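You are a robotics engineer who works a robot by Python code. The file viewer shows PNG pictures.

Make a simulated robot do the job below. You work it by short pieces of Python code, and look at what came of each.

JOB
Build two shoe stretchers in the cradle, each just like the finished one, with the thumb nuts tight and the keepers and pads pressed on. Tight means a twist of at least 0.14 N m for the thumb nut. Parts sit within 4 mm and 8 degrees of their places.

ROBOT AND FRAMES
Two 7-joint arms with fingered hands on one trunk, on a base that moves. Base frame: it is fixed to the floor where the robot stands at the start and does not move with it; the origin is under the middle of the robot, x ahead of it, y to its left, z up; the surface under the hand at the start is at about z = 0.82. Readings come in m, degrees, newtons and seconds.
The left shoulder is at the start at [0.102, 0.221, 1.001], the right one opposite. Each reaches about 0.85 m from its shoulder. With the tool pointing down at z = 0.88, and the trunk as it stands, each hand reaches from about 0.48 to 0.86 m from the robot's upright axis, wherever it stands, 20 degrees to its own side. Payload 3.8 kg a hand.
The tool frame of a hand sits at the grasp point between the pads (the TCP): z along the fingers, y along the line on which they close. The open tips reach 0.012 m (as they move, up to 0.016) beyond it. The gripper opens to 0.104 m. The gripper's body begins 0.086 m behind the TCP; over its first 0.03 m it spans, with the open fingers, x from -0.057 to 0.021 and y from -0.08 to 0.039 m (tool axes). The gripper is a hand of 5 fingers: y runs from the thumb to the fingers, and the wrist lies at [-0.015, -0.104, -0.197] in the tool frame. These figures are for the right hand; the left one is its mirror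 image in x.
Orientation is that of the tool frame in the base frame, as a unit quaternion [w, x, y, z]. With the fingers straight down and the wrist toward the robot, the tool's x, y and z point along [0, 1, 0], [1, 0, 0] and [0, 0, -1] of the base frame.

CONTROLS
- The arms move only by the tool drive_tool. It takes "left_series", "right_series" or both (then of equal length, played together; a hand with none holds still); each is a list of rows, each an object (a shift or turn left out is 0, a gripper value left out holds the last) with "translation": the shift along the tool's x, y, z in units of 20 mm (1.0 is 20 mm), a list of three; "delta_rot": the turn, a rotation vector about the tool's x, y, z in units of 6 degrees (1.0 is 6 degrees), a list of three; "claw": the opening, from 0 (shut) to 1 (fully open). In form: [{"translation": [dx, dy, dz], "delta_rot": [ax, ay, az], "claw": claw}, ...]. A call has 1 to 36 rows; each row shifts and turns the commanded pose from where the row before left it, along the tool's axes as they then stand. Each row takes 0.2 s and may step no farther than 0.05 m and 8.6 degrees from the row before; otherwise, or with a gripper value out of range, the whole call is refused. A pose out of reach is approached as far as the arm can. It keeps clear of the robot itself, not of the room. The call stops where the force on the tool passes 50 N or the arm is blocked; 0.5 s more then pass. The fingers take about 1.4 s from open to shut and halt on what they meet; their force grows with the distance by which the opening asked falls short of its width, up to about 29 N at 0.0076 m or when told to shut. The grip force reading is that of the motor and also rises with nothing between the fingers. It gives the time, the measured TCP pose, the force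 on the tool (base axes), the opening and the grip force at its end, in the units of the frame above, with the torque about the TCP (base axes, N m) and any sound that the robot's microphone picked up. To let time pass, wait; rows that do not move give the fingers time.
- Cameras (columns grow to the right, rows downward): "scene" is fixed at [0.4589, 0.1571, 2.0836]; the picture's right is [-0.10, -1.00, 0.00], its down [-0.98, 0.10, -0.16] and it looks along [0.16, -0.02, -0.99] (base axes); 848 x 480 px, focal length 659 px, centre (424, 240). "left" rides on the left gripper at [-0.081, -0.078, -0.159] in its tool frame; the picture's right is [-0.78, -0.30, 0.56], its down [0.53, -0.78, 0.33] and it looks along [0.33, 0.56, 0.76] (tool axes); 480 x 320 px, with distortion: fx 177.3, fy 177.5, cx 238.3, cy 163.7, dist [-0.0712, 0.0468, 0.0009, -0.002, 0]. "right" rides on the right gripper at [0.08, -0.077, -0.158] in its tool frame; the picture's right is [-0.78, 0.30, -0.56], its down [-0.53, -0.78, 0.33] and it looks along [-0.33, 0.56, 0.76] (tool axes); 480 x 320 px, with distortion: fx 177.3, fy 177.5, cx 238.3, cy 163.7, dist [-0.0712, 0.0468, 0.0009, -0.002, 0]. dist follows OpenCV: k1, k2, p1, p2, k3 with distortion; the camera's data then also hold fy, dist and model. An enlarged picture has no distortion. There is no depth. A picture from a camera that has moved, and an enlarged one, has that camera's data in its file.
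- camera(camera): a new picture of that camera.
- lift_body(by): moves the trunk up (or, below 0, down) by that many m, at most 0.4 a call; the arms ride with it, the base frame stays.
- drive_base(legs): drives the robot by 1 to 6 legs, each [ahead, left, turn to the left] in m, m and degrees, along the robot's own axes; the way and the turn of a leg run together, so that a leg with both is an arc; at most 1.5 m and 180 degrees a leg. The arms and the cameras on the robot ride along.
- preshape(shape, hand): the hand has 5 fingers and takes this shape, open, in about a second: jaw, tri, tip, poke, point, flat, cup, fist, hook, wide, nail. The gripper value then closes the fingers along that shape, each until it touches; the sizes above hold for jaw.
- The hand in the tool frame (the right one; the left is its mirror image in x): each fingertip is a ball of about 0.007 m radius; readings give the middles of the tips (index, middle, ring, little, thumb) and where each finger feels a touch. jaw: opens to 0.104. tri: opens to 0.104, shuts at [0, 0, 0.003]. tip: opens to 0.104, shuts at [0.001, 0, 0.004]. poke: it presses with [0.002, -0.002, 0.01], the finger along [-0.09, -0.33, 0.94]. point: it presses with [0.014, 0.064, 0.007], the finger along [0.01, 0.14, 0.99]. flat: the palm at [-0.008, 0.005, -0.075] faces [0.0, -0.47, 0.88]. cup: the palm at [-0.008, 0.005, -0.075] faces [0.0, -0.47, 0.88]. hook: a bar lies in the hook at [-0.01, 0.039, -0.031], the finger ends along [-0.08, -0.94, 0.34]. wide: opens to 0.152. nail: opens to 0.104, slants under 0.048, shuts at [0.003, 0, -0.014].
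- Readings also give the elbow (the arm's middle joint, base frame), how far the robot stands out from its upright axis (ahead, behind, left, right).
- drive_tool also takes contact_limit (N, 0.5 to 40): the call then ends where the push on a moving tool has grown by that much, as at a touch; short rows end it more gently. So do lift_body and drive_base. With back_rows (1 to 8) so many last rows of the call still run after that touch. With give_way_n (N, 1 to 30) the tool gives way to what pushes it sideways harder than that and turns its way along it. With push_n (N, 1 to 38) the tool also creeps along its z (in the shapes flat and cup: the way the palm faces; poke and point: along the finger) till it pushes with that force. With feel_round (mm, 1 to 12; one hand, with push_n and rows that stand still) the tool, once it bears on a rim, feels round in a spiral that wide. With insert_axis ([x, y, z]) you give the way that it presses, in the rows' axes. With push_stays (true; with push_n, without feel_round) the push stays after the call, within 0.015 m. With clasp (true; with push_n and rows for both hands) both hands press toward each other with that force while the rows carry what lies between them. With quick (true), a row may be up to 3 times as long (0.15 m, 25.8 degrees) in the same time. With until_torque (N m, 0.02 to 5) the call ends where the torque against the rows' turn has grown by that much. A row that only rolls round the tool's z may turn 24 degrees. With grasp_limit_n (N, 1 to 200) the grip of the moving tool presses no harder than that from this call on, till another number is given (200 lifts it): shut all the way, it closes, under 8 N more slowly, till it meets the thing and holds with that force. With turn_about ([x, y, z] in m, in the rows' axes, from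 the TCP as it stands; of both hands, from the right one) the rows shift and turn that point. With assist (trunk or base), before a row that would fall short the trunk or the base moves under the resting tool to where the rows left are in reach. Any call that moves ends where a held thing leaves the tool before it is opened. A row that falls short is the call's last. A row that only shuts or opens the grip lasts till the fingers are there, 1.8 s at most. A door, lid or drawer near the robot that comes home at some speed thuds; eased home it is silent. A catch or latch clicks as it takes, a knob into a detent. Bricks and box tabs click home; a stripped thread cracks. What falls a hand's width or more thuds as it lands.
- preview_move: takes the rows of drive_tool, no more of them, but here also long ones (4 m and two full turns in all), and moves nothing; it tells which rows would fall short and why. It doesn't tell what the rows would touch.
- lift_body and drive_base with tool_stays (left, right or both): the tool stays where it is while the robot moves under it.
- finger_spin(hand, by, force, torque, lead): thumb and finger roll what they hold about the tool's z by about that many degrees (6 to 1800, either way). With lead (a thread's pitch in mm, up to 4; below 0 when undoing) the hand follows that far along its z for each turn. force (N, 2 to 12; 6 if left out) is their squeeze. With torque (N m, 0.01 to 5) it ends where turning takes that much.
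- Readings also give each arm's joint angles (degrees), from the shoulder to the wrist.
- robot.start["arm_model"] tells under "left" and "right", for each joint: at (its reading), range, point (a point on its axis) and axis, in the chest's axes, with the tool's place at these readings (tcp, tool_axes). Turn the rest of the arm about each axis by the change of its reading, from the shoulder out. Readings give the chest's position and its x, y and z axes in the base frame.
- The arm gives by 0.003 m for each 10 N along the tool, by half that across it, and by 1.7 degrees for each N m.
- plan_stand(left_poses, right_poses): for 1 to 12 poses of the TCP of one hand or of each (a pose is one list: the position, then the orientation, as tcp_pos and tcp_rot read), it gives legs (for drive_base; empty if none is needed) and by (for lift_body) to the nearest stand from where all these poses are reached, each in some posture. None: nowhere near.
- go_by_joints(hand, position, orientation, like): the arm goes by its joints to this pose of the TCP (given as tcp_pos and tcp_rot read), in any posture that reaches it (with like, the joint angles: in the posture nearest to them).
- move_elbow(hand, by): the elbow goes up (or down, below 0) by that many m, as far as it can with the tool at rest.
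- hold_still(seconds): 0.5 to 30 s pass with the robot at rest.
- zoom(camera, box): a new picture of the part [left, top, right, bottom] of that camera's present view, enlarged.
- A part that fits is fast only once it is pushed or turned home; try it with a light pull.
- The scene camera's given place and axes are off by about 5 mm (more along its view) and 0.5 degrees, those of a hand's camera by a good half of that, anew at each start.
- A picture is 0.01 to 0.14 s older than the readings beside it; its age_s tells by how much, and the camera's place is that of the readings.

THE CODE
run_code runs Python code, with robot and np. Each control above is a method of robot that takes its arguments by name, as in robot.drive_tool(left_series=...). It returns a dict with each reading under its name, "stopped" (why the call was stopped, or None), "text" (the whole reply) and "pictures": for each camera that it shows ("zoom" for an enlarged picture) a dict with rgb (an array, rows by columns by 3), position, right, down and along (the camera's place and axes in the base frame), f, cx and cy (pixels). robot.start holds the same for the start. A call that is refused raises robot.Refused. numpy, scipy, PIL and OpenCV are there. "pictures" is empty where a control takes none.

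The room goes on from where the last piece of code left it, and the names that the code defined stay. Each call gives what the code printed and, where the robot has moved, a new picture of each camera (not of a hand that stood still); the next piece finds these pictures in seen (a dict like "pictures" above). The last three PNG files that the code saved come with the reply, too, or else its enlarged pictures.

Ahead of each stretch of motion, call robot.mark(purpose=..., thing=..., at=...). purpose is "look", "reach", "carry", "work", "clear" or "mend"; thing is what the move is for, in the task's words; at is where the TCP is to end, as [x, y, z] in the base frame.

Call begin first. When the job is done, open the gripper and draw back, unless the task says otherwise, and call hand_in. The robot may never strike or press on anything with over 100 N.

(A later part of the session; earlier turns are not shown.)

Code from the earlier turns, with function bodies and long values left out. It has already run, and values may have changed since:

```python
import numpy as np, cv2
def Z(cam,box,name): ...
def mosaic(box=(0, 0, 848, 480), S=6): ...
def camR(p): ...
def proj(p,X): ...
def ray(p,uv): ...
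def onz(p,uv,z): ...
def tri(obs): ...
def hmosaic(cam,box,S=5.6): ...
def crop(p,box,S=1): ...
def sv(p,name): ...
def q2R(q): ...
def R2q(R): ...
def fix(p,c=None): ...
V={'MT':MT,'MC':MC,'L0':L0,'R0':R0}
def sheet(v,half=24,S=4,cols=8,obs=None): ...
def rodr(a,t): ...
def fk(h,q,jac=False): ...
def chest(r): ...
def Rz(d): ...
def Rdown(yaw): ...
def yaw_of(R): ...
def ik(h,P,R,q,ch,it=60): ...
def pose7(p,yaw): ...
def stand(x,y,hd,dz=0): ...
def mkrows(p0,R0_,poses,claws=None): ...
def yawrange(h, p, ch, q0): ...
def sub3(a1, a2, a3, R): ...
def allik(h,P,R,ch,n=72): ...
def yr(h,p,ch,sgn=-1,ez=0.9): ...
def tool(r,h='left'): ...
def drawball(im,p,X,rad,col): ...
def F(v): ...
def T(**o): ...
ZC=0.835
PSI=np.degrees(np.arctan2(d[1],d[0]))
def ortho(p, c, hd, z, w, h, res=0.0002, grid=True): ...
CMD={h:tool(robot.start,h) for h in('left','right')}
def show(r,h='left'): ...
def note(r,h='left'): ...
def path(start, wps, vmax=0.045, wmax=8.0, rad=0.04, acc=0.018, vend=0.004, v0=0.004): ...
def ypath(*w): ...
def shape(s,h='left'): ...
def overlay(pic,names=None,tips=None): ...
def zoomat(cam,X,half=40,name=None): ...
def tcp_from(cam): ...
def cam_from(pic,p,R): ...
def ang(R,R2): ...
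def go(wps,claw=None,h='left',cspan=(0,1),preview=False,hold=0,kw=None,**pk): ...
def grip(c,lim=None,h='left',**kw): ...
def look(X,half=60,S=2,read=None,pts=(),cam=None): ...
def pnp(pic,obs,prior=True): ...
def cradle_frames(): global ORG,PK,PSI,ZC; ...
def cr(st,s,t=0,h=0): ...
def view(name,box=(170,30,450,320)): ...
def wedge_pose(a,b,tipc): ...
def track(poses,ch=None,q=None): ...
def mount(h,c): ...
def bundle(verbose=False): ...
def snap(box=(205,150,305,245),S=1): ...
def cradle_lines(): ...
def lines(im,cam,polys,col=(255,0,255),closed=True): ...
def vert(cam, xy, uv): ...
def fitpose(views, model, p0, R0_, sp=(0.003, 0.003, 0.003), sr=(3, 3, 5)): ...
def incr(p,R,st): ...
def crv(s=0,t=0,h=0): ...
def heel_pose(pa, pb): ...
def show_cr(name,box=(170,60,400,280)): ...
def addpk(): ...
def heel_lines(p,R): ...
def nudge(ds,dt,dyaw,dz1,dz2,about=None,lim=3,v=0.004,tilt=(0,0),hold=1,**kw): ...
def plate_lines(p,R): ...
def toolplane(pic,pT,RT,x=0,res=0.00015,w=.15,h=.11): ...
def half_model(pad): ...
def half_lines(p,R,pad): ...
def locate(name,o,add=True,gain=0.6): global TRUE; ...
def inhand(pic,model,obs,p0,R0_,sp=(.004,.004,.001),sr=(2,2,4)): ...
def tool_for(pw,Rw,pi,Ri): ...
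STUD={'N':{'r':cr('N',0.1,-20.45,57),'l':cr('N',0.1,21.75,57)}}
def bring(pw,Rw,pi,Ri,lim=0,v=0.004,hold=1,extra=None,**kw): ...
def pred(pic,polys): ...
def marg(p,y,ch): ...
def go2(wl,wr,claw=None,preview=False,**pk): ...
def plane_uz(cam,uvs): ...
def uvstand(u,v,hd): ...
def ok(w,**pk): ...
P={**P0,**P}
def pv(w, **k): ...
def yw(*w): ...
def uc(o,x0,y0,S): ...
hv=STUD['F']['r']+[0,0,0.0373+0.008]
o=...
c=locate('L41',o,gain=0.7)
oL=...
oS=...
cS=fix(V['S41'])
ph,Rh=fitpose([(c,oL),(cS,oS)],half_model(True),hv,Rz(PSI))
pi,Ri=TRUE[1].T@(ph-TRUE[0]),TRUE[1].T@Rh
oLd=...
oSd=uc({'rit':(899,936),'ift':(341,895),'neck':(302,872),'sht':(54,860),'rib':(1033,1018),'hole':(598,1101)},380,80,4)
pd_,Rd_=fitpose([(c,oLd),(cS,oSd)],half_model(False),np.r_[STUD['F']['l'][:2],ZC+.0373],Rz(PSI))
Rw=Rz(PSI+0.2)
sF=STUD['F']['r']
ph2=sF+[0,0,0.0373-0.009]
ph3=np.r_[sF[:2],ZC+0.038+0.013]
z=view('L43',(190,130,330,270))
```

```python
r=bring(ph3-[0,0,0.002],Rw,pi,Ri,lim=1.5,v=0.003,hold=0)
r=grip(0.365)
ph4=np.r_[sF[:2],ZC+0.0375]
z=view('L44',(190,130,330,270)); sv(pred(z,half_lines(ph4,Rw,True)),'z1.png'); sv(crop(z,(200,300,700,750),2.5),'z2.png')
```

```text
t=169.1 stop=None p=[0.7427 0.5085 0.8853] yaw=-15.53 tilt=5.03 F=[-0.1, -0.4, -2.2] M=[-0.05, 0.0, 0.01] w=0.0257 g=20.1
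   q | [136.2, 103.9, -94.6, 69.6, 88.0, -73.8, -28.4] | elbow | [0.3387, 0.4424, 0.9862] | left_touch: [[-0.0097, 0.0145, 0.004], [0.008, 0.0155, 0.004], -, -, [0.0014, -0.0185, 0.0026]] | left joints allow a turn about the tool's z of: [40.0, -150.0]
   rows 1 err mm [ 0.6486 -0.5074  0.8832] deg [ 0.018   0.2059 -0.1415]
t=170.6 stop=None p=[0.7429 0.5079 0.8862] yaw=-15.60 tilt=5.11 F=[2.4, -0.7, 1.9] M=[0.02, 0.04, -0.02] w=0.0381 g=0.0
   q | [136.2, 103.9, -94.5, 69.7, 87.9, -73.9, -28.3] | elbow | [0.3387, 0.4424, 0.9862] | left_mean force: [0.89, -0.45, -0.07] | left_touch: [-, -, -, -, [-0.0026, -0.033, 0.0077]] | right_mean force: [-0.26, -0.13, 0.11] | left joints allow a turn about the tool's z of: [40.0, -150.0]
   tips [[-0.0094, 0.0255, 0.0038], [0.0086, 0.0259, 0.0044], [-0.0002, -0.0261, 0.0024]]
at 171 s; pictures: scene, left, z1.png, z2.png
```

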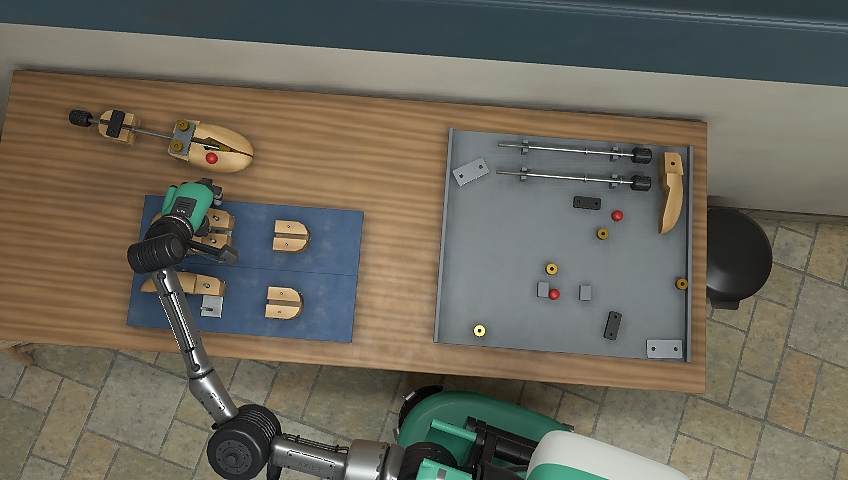

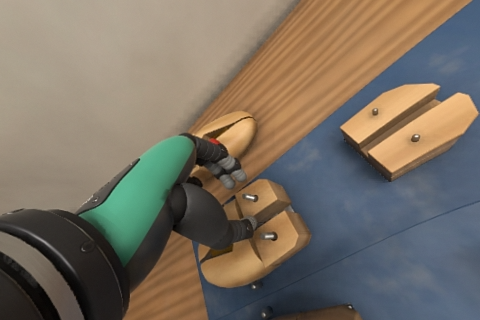

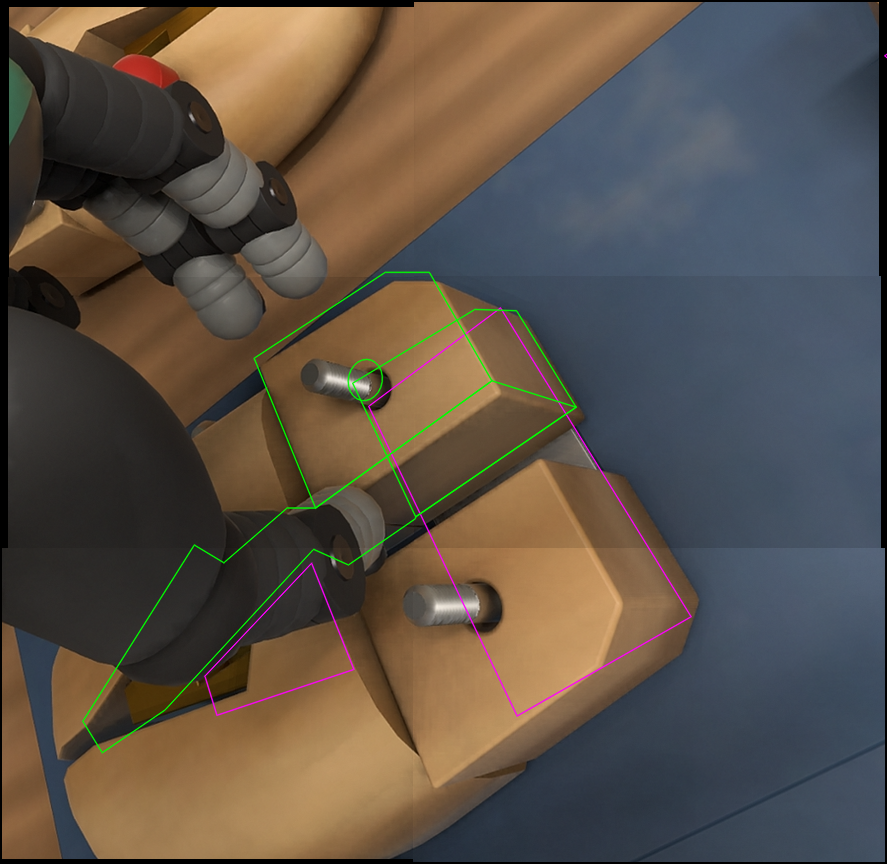

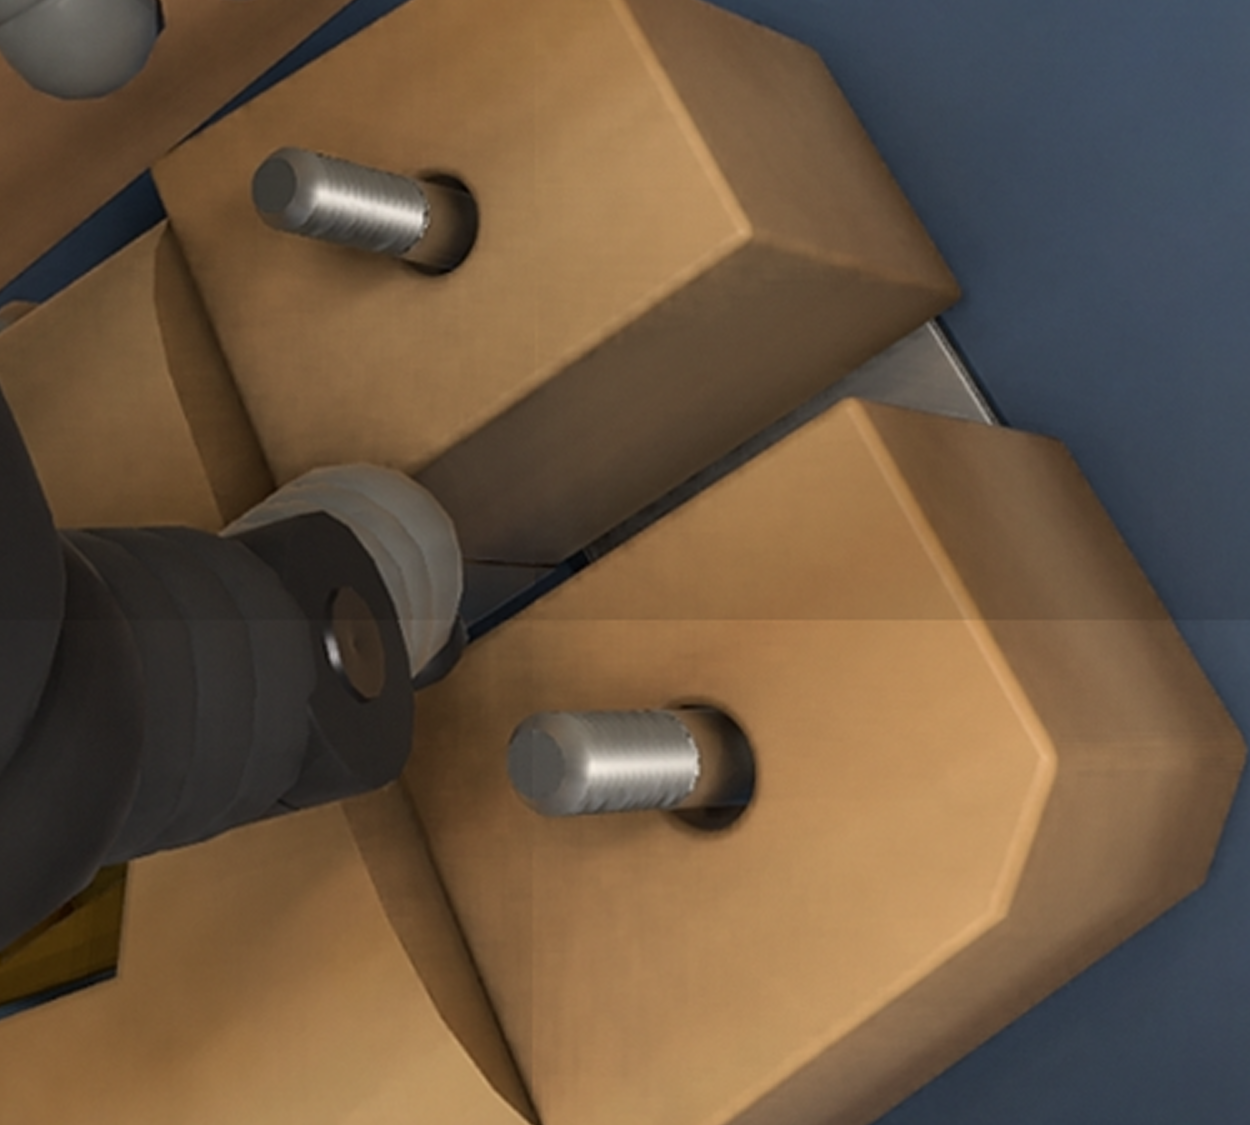

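```python
cL=V['L39b']['fit']; cM=F('MT2')
sv(crop(V['L39b'],(200,280,800,860),2.5),'z1.png'); sv(crop(V['MT2'],(880,150,1400,480),3),'z2.png'); sv(crop(V['MT2'],(400,120,720,420),3),'z3.png')
```

```text
at 171 s; pictures: z1.png, z2.png, z3.png
```

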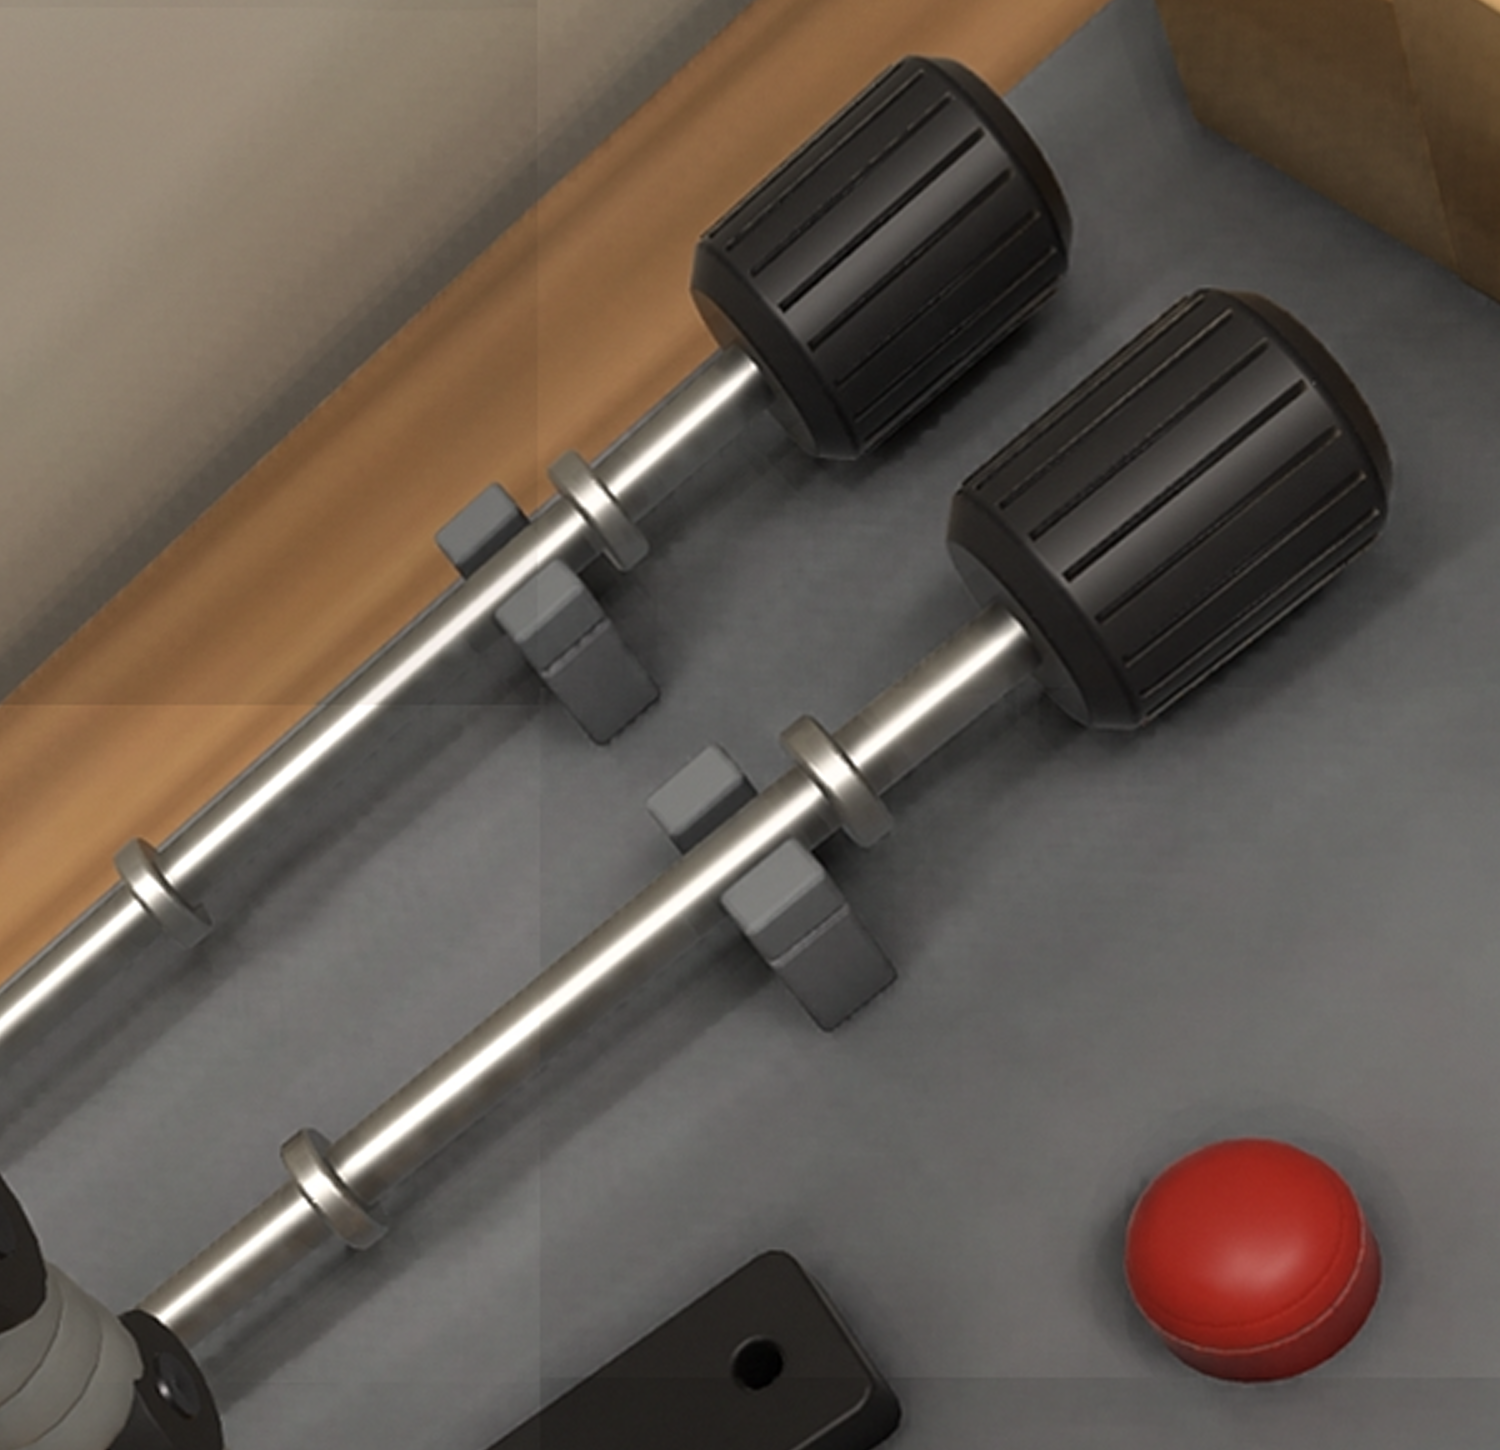

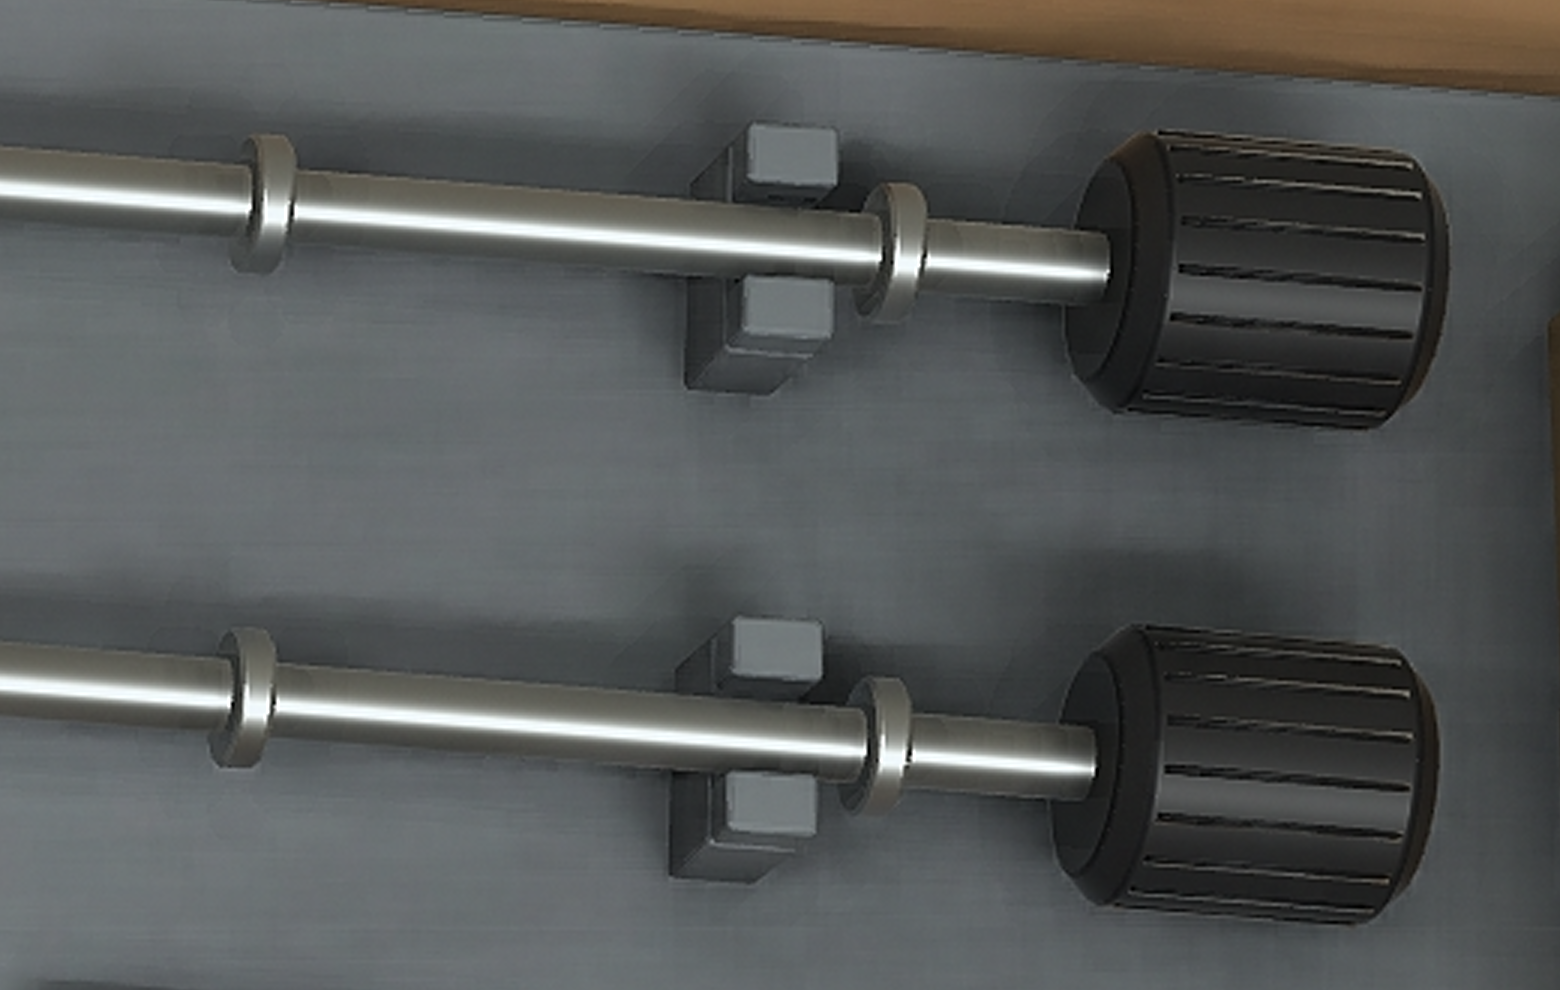

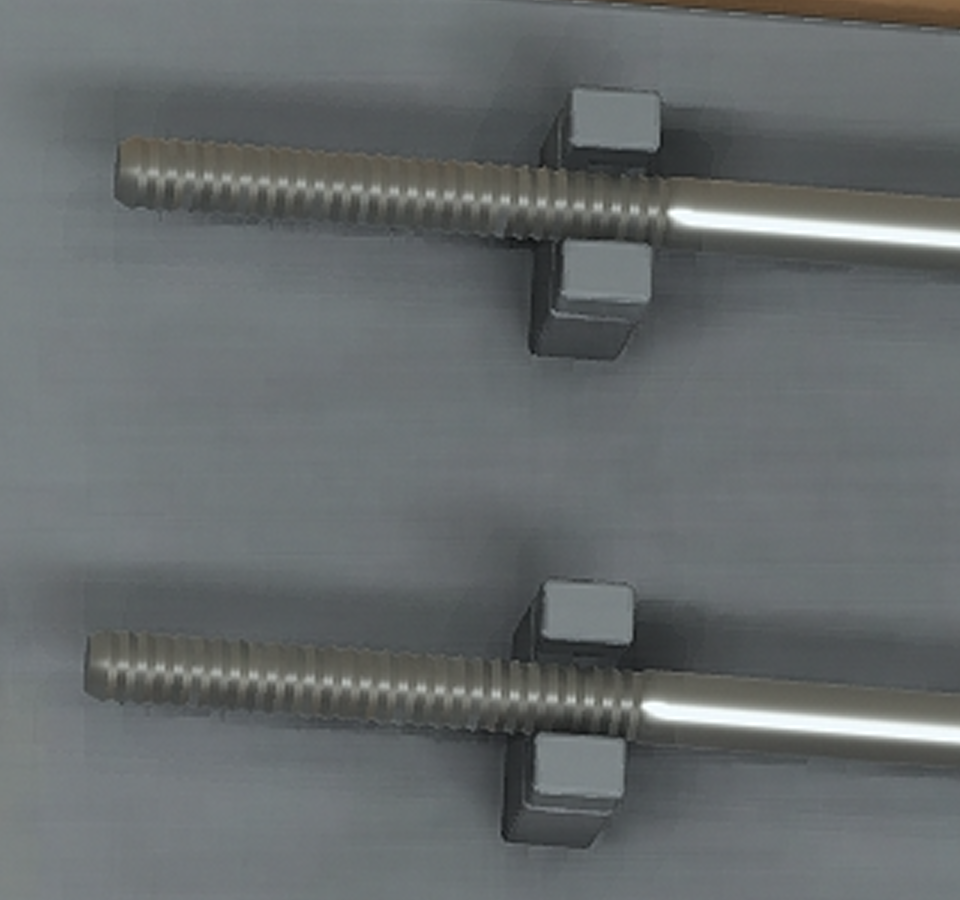

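```python
oL=uc({'a1':(335,1188),'a2':(836,780),'b1':(163,892),'b2':(599,509),'fa1':(698,790),'fa2':(772,889),'fb1':(478,522),'fb2':(540,603)},200,280,2.5)
oM=uc({'a1':(244,697),'a2':(878,745),'b1':(264,203),'b2':(893,252),'fa1':(777,648),'fa2':(771,803),'fb1':(792,155),'fb2':(787,307)},880,150,3)
for k in oL:
    X,e=tri([(cL,np.array(oL[k])),(cM,np.array(oM[k]))]); P['sp'+k]=X; print(k,X,np.round(max(e)*1000,2))
zs=np.mean([P['sp'+k][2] for k in('a1','a2','b1','b2')]); print('axis z',zs)
oT=uc({'a0':(87,665),'b0':(117,171),'at':(638,706),'bt':(667,213)},400,120,3)
for k,uv in oT.items(): P['sp'+k]=onz(cM,np.array(uv),zs)
for k,uv in uc({'ak':(1083,762),'bk':(1097,268),'ae':(1405,787),'be':(1413,292)},880,150,3).items(): P['sp'+k]=onz(cM,np.array(uv),zs)
for s in 'ab':
    d=P[f'sp{s}0']-onz(cM,np.array(oM[s+'2']),zs); u=d/np.linalg.norm(d); print(s,'heading',np.degrees(np.arctan2(d[1],d[0])),{k:round(float((P[f'sp{s}{k}']-P[f'sp{s}1'])@u*1000),1) for k in '0t2ke'})
for k,uv in uc({'fa3':(587,612),'fa4':(579,765),'fb3':(615,120),'fb4':(606,272)},400,120,3).items(): P['sp'+k]=onz(cM,np.array(uv),np.mean([P['spf'+j][2] for j in('a1','a2','b1','b2')])); print(k,P['sp'+k])
print('heel pocket in F',[np.round(incr(P[f'Fh{i}'],np.eye(3),'F')[0][:2],1).tolist() for i in range(8)])
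```

```text
a1 [ 0.7426 -0.2022  0.848 ] 0.06
a2 [ 0.73   -0.2691  0.8479] 0.12
b1 [ 0.7966 -0.2125  0.8481] 0.07
b2 [ 0.7839 -0.2794  0.8479] 0.04
fa1 [ 0.7414 -0.2596  0.8497] 0.11
fa2 [ 0.7245 -0.2559  0.8502] 0.07
fb1 [ 0.7952 -0.2696  0.8505] 0.26
fb2 [ 0.7785 -0.2663  0.85  ] 0.0
axis z 0.8479456895806726
a heading 79.31250187996677 {'0': 171.6, 't': 112.3, '2': -68.1, 'k': -90.2, 'e': -124.8}
b heading 79.24937931955881 {'0': 171.6, 't': 112.1, '2': -68.1, 'k': -90.2, 'e': -124.4}
fa3 [ 0.774  -0.0873  0.8501]
fa4 [ 0.7573 -0.0842  0.8501]
fb3 [ 0.8279 -0.0977  0.8501]
fb4 [ 0.8111 -0.0944  0.8501]
heel pocket in F [[-107.2, -28.6], [-150.6, -28.7], [-162.4, -22.5], [-169.8, -9.8], [-169.9, 9.6], [-162.0, 22.7], [-150.0, 28.8], [-107.1, 28.6]]
at 171 s; pictures: none, as the robot has not moved
```

```python
uS=Rz(79.3)@[1,0,0]; ZS=zs
gS=P['spa1']+uS*0.022; gS[2]=ZS+0.003; yS=-10.7
gS=gS+Rdown(yS)@[0,0.0015,0]   # the pinch closes 1.5 mm toward the thumb
p0,R0=CMD['left']
w=[(p0+[0,0,0.05],R0),(np.array([0.72,0.2,0.945]),Rdown(-12)),(gS+[0,0.01,0.07],Rdown(yS)),(gS+[0,0,0.03],Rdown(yS))]
print(gS); ok(w+[(gS,Rdown(yS))],acc=0.012)
if ok(w,acc=0.012):
    robot.mark(purpose='reach',thing='spindle',at=[float(v) for v in gS])
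    r=go(w,claw=0.27,cspan=(0.4,0.8),hold=2,acc=0.012)
    z=view('L45',(170,70,380,290)); sv(overlay(z,tips=r),'z1.png')
    V['S45']=zoomat('scene',cr('F',40,0,30),70); sv(V['S45'],'z2.png')
    V['S45h']=zoomat('scene',cr('F',-138,0,30),70); sv(V['S45h'],'z3.png')
```

```text
[ 0.7482 -0.1808  0.8509]
21 rows: every row is in reach
21 rows: every row is in reach
t=175.4 stop=None p=[ 0.7477 -0.1797  0.8838] yaw=-10.87 tilt=0.11 F=[0.5, -0.9, 0.5] M=[-0.02, 0.01, -0.01] w=0.0296 g=0.1
   q | [123.1, 29.7, -98.9, 81.1, 68.6, -75.5, 68.9] | elbow | [0.5343, 0.1642, 1.0728] | left_mean force: [-0.37, -0.02, -0.38] | right_mean force: [-0.26, -0.46, -0.03] | left joints allow a turn about the tool's z of: [100.0, -70.0]
   rows 23 err mm [-0.4511  1.1231  2.8543] deg [ 0.0731 -0.0882 -0.173 ]
at 175 s; pictures: scene, left, z1.png, z2.png, z3.png
```

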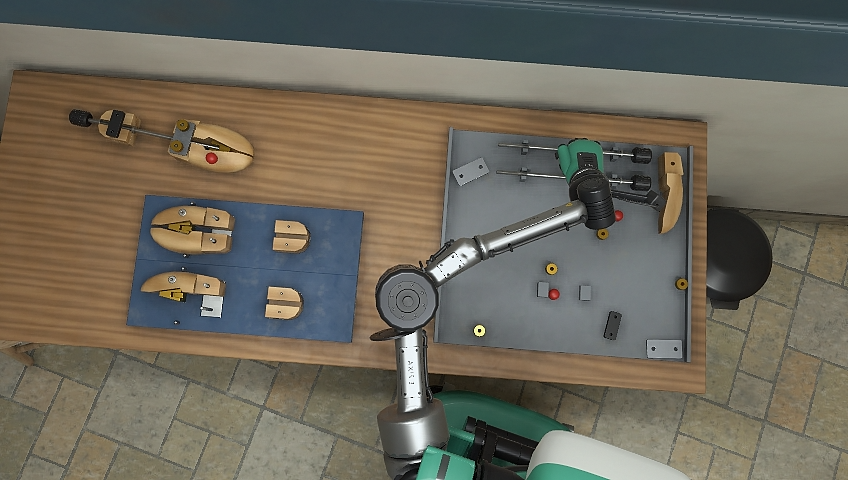

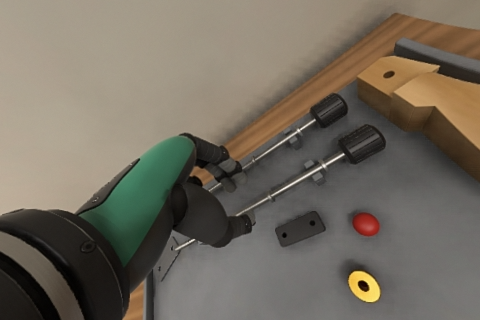

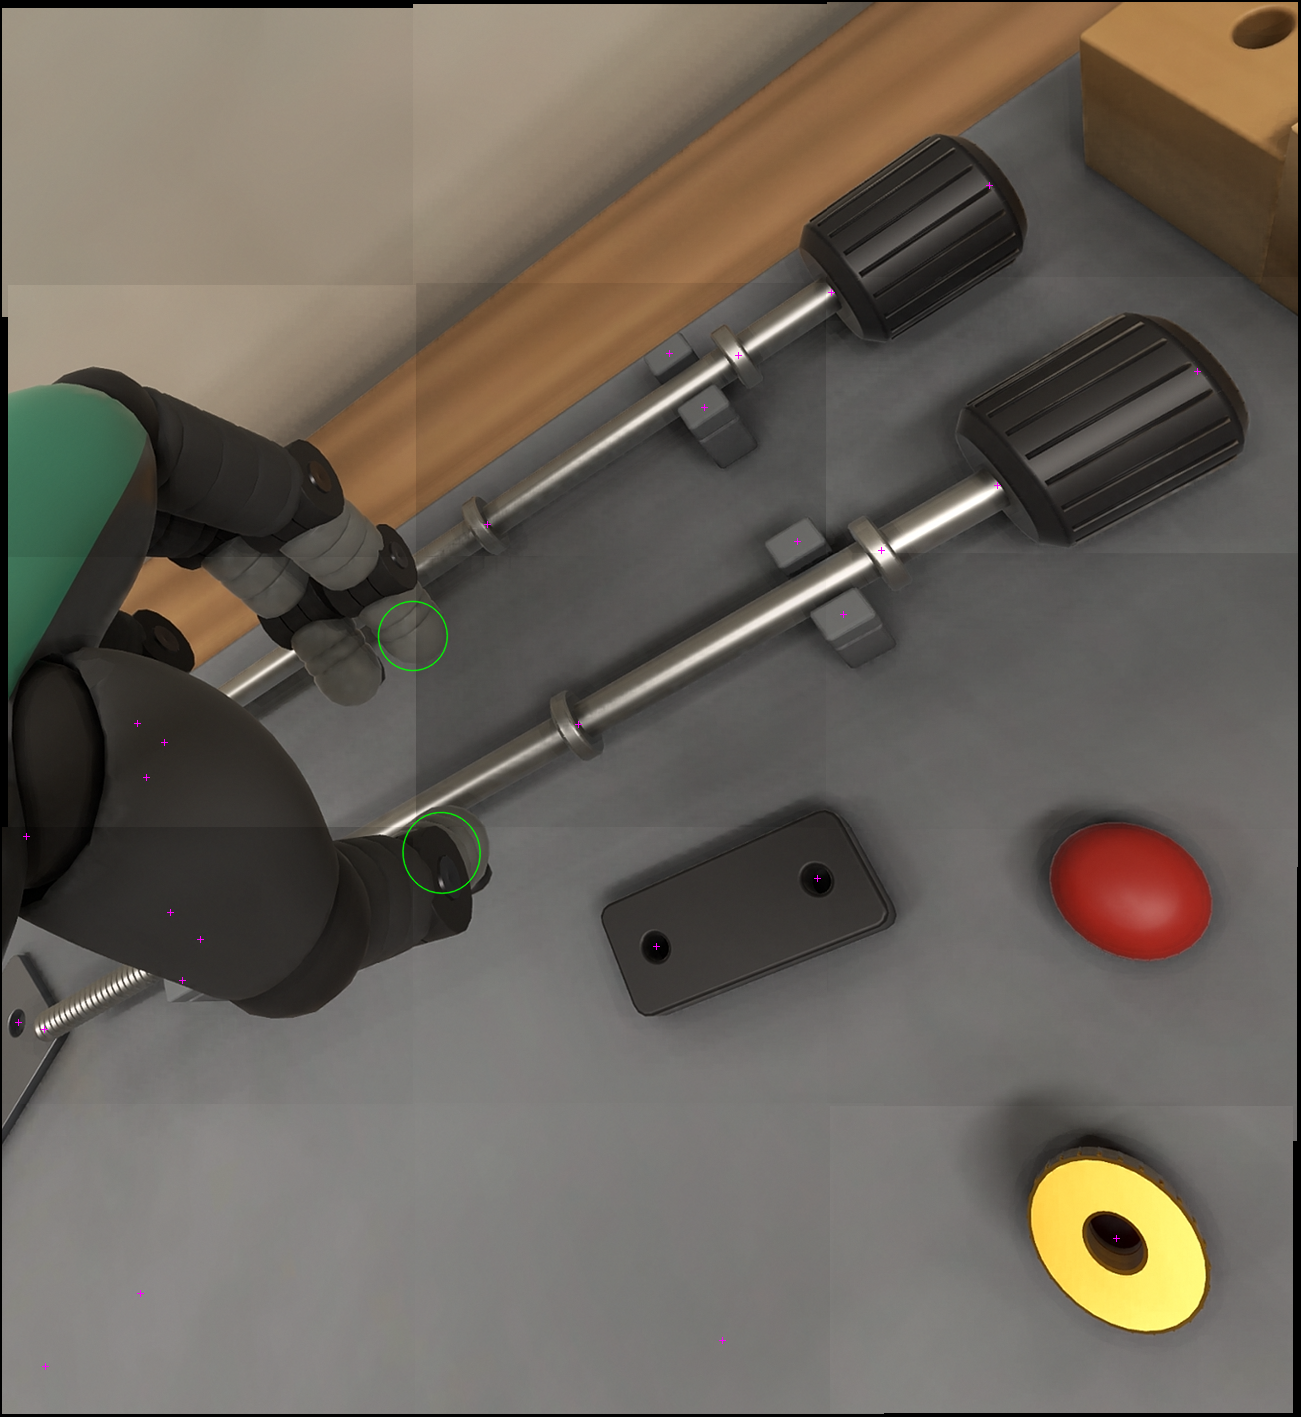

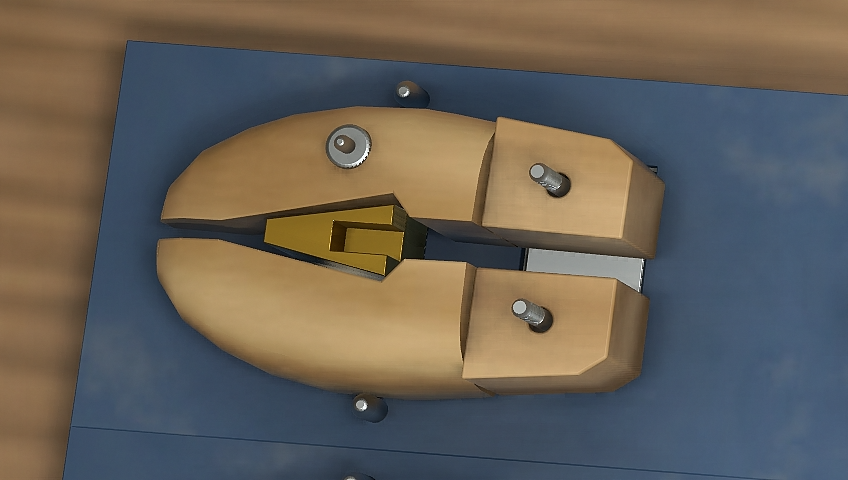

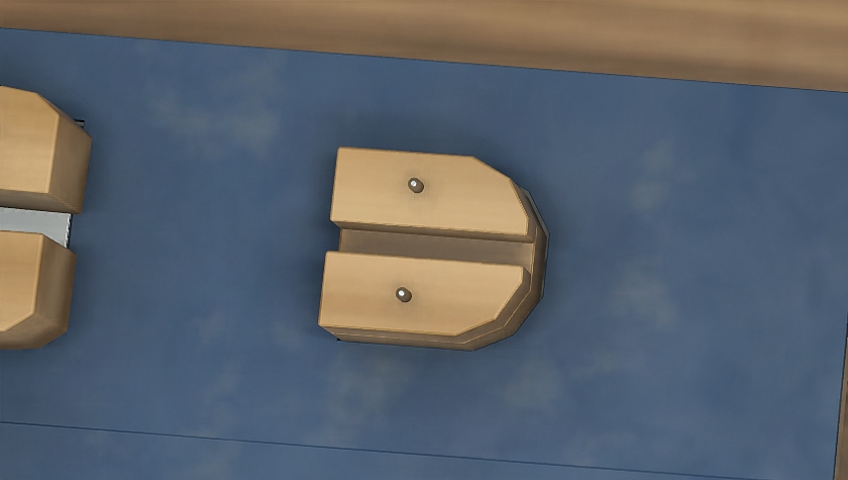

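```python
c=locate('L45',{'k1a':(655,947),'k1b':(817,880),'n3':(1115,1243),'spa1':(577,725),'spa2':(880,553),'spb1':(484,526),'spb2':(737,356),'spfa2':(843,615),'spfb2':(704,408),'s1b':(17,1023)},gain=0.7)
sv(crop(V['S45'],(250,110,690,350),3.5),'z1.png'); sv(crop(V['S45h'],(300,130,570,360),5),'z2.png')
```

```text
pnp res [-0.4, 1.5, -0.9, 0.4, -0.1, -1.0, 0.3, 0.5, 0.7, -1.0, 2.1, -0.6, 0.5, -0.2, -0.4, 0.6, -0.5, -0.2, -0.3, 0.5] d [ 0.5332 -0.2933  0.3531] [-0.0211 -0.0323  0.0123]
  vision tcp [ 0.7473 -0.1809  0.8831] yaw -10.86 minus cmd [-0.8105 -0.0651  2.1284] [ 0.2358 -0.1079 -0.1597] minus reading [-0.3594 -1.1882 -0.7259]
at 175 s; pictures: z1.png, z2.png
```

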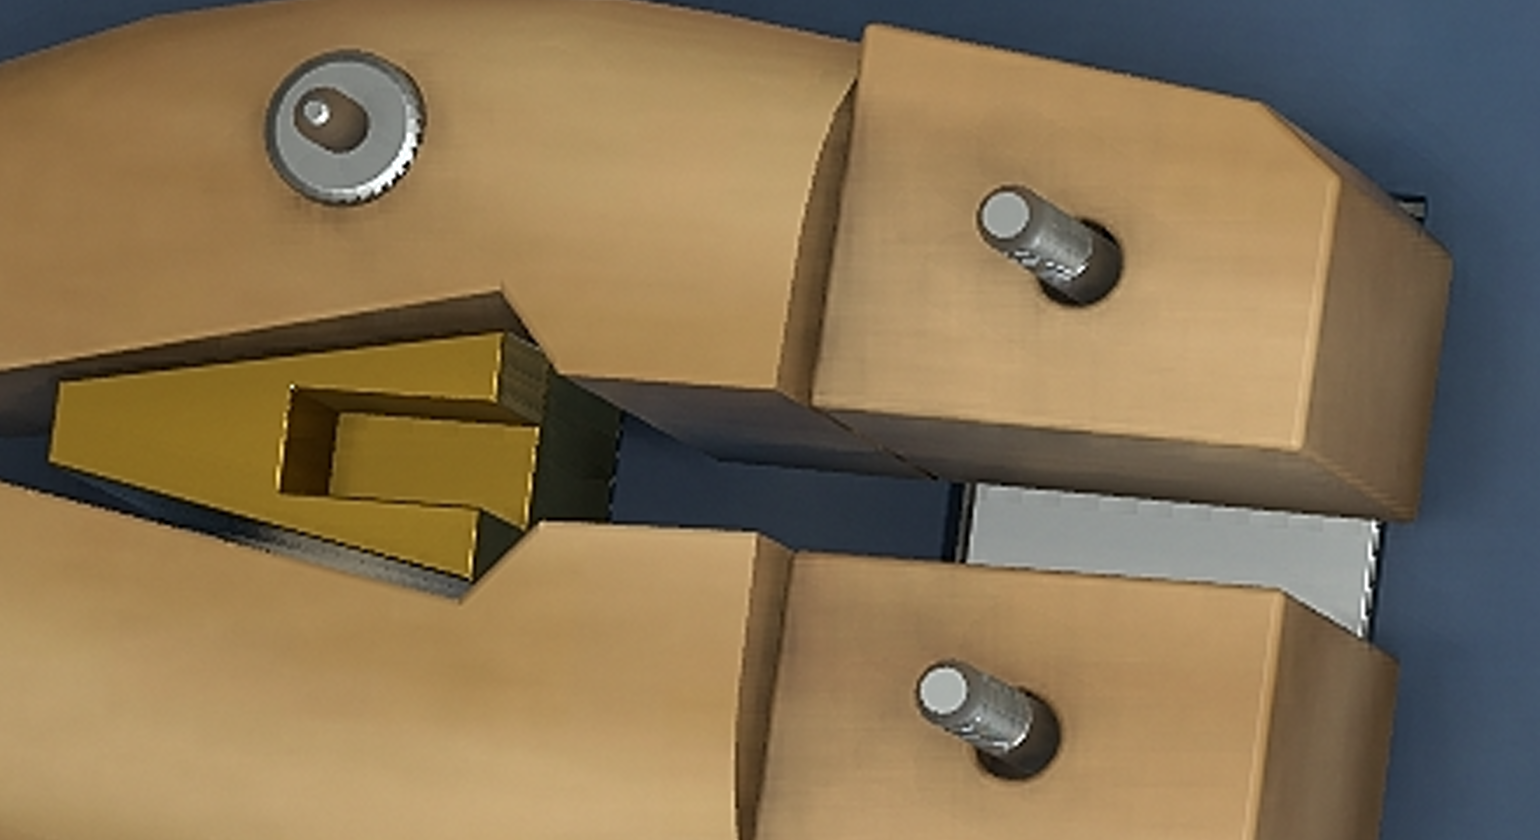

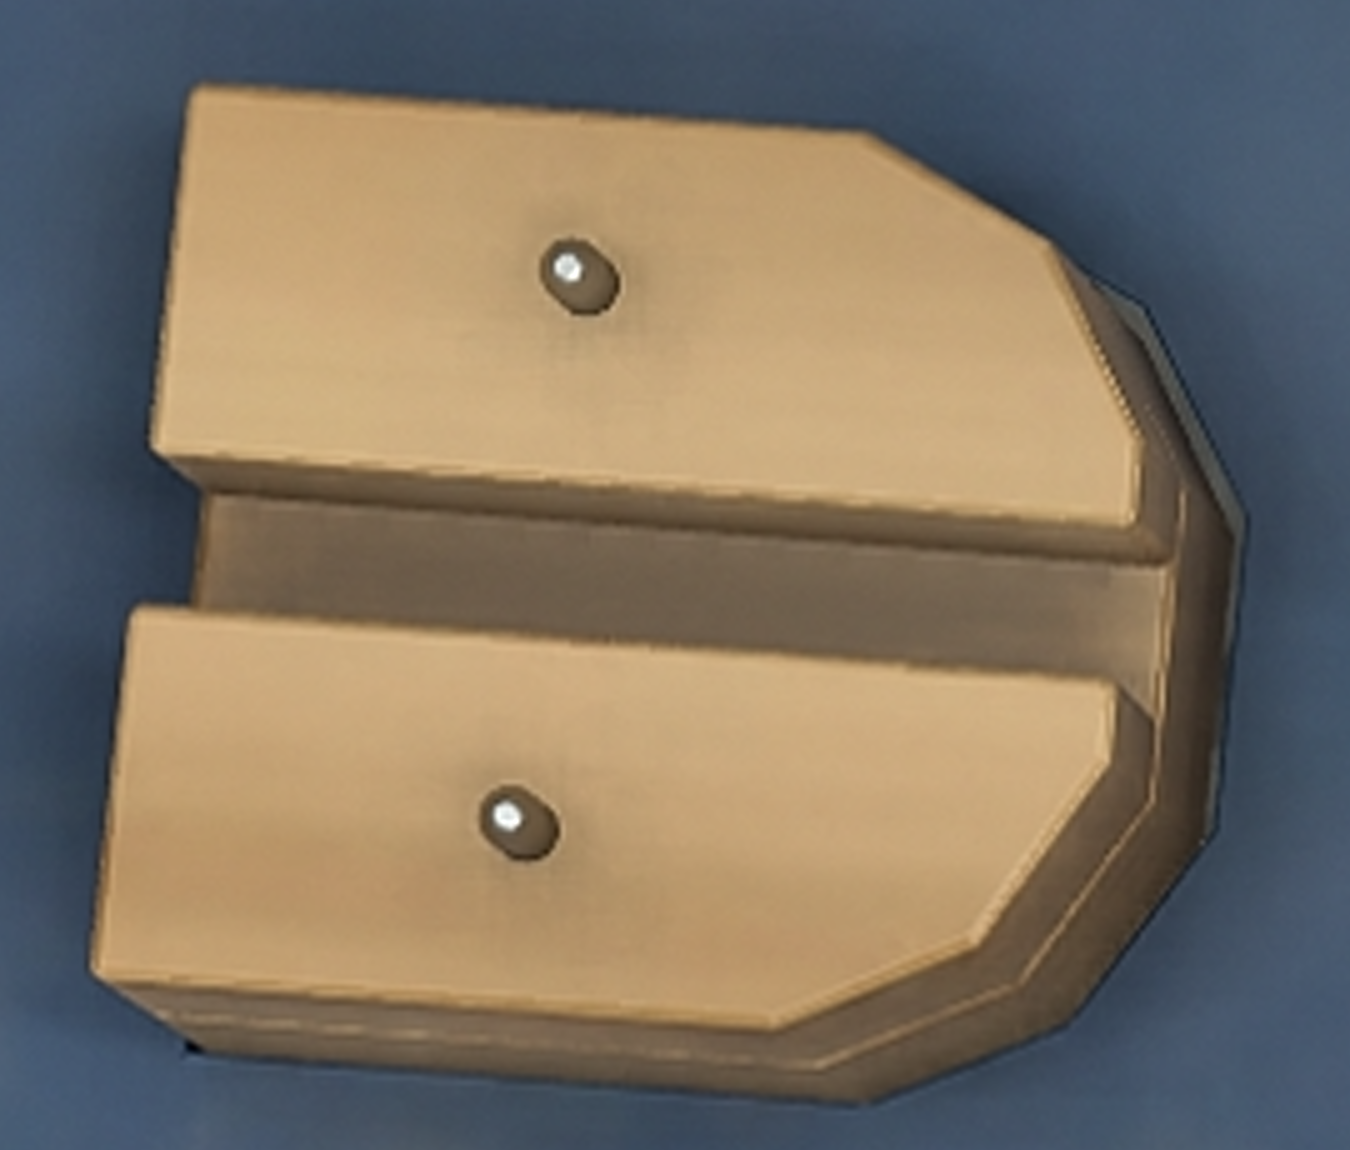

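```python
def meas(pic,o,h,st):
    out={}
    for k,uv in o.items():
        X=onz(fix(pic),np.array(uv,float),ZC+h/1000); out[k]=X; print(k,incr(X,np.eye(3),st)[0],end='; ')
    print(); return out
meas(V['S45'],uc({'slot_fr':(291,385),'slot_fl':(279,491),'slot_rr':(498,402),'slot_rl':(479,510)},250,110,3.5),28.5,'F')
m=meas(V['S45'],uc({'r':(1004,214),'l':(942,690)},250,110,3.5),57,'F'); STUD['F'].update(m); P['sFl']=m['l'];P['sFr']=m['r']
m=meas(V['S45'],uc({'pad':(316,112)},250,110,3.5),45,'F'); P['padF']=m['pad']
meas(V['S45h'],uc({'g_fr':(151,450),'g_fl':(132,606),'g_rr':(1136,525),'g_rl':(1117,682),'fr':(192,86),'fl':(90,975)},300,130,5),29.5,'F')
m=meas(V['S45h'],uc({'pinFr':(568,267),'pinFl':(507,816)},300,130,5),39,'F'); P.update(m)
r=go([(gS,Rdown(yS))],vmax=0.01,acc=0.004,hold=2)
z=view('L46',(190,110,380,270)); sv(overlay(z,tips=r),'z1.png')
```

```text
slot_fr [69.89 -5.14 28.5 ]; slot_fl [69.67  4.43 28.5 ]; slot_rr [51.42 -5.02 28.5 ]; slot_rl [51.82  4.78 28.5 ]; 
r [ -0.45 -20.44  57.  ]; l [-0.38 21.61 57.  ]; 
pad [ 64.72 -26.94  45.  ]; 
g_fr [-107.54   -4.34   29.5 ]; g_fl [-107.45    5.42   29.5 ]; g_rr [-168.32   -4.32   29.5 ]; g_rl [-168.17    5.5    29.5 ]; fr [-107.53  -27.19   29.5 ]; fl [-107.44   28.4    29.5 ]; 
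pinFr [-133.84  -16.1    39.  ]; pinFl [-133.8    17.96   39.  ]; 
t=176.9 stop=None p=[ 0.7497 -0.1811  0.8513] yaw=-10.87 tilt=0.41 F=[0.4, -0.2, 0.3] M=[0.0, -0.01, 0.0] w=0.0296 g=0.1
   q | [120.3, 30.1, -100.8, 82.0, 66.3, -72.3, 71.3] | elbow | [0.5395, 0.1623, 1.062] | left_mean force: [-0.14, -0.41, -0.22] | right_mean force: [-0.35, 0.42, 0.37] | left joints allow a turn about the tool's z of: [100.0, -70.0]
   rows 7 err mm [ 1.5489 -0.2769  0.3543] deg [-0.3958  0.1184 -0.173 ]
at 177 s; pictures: scene, left, z1.png
```

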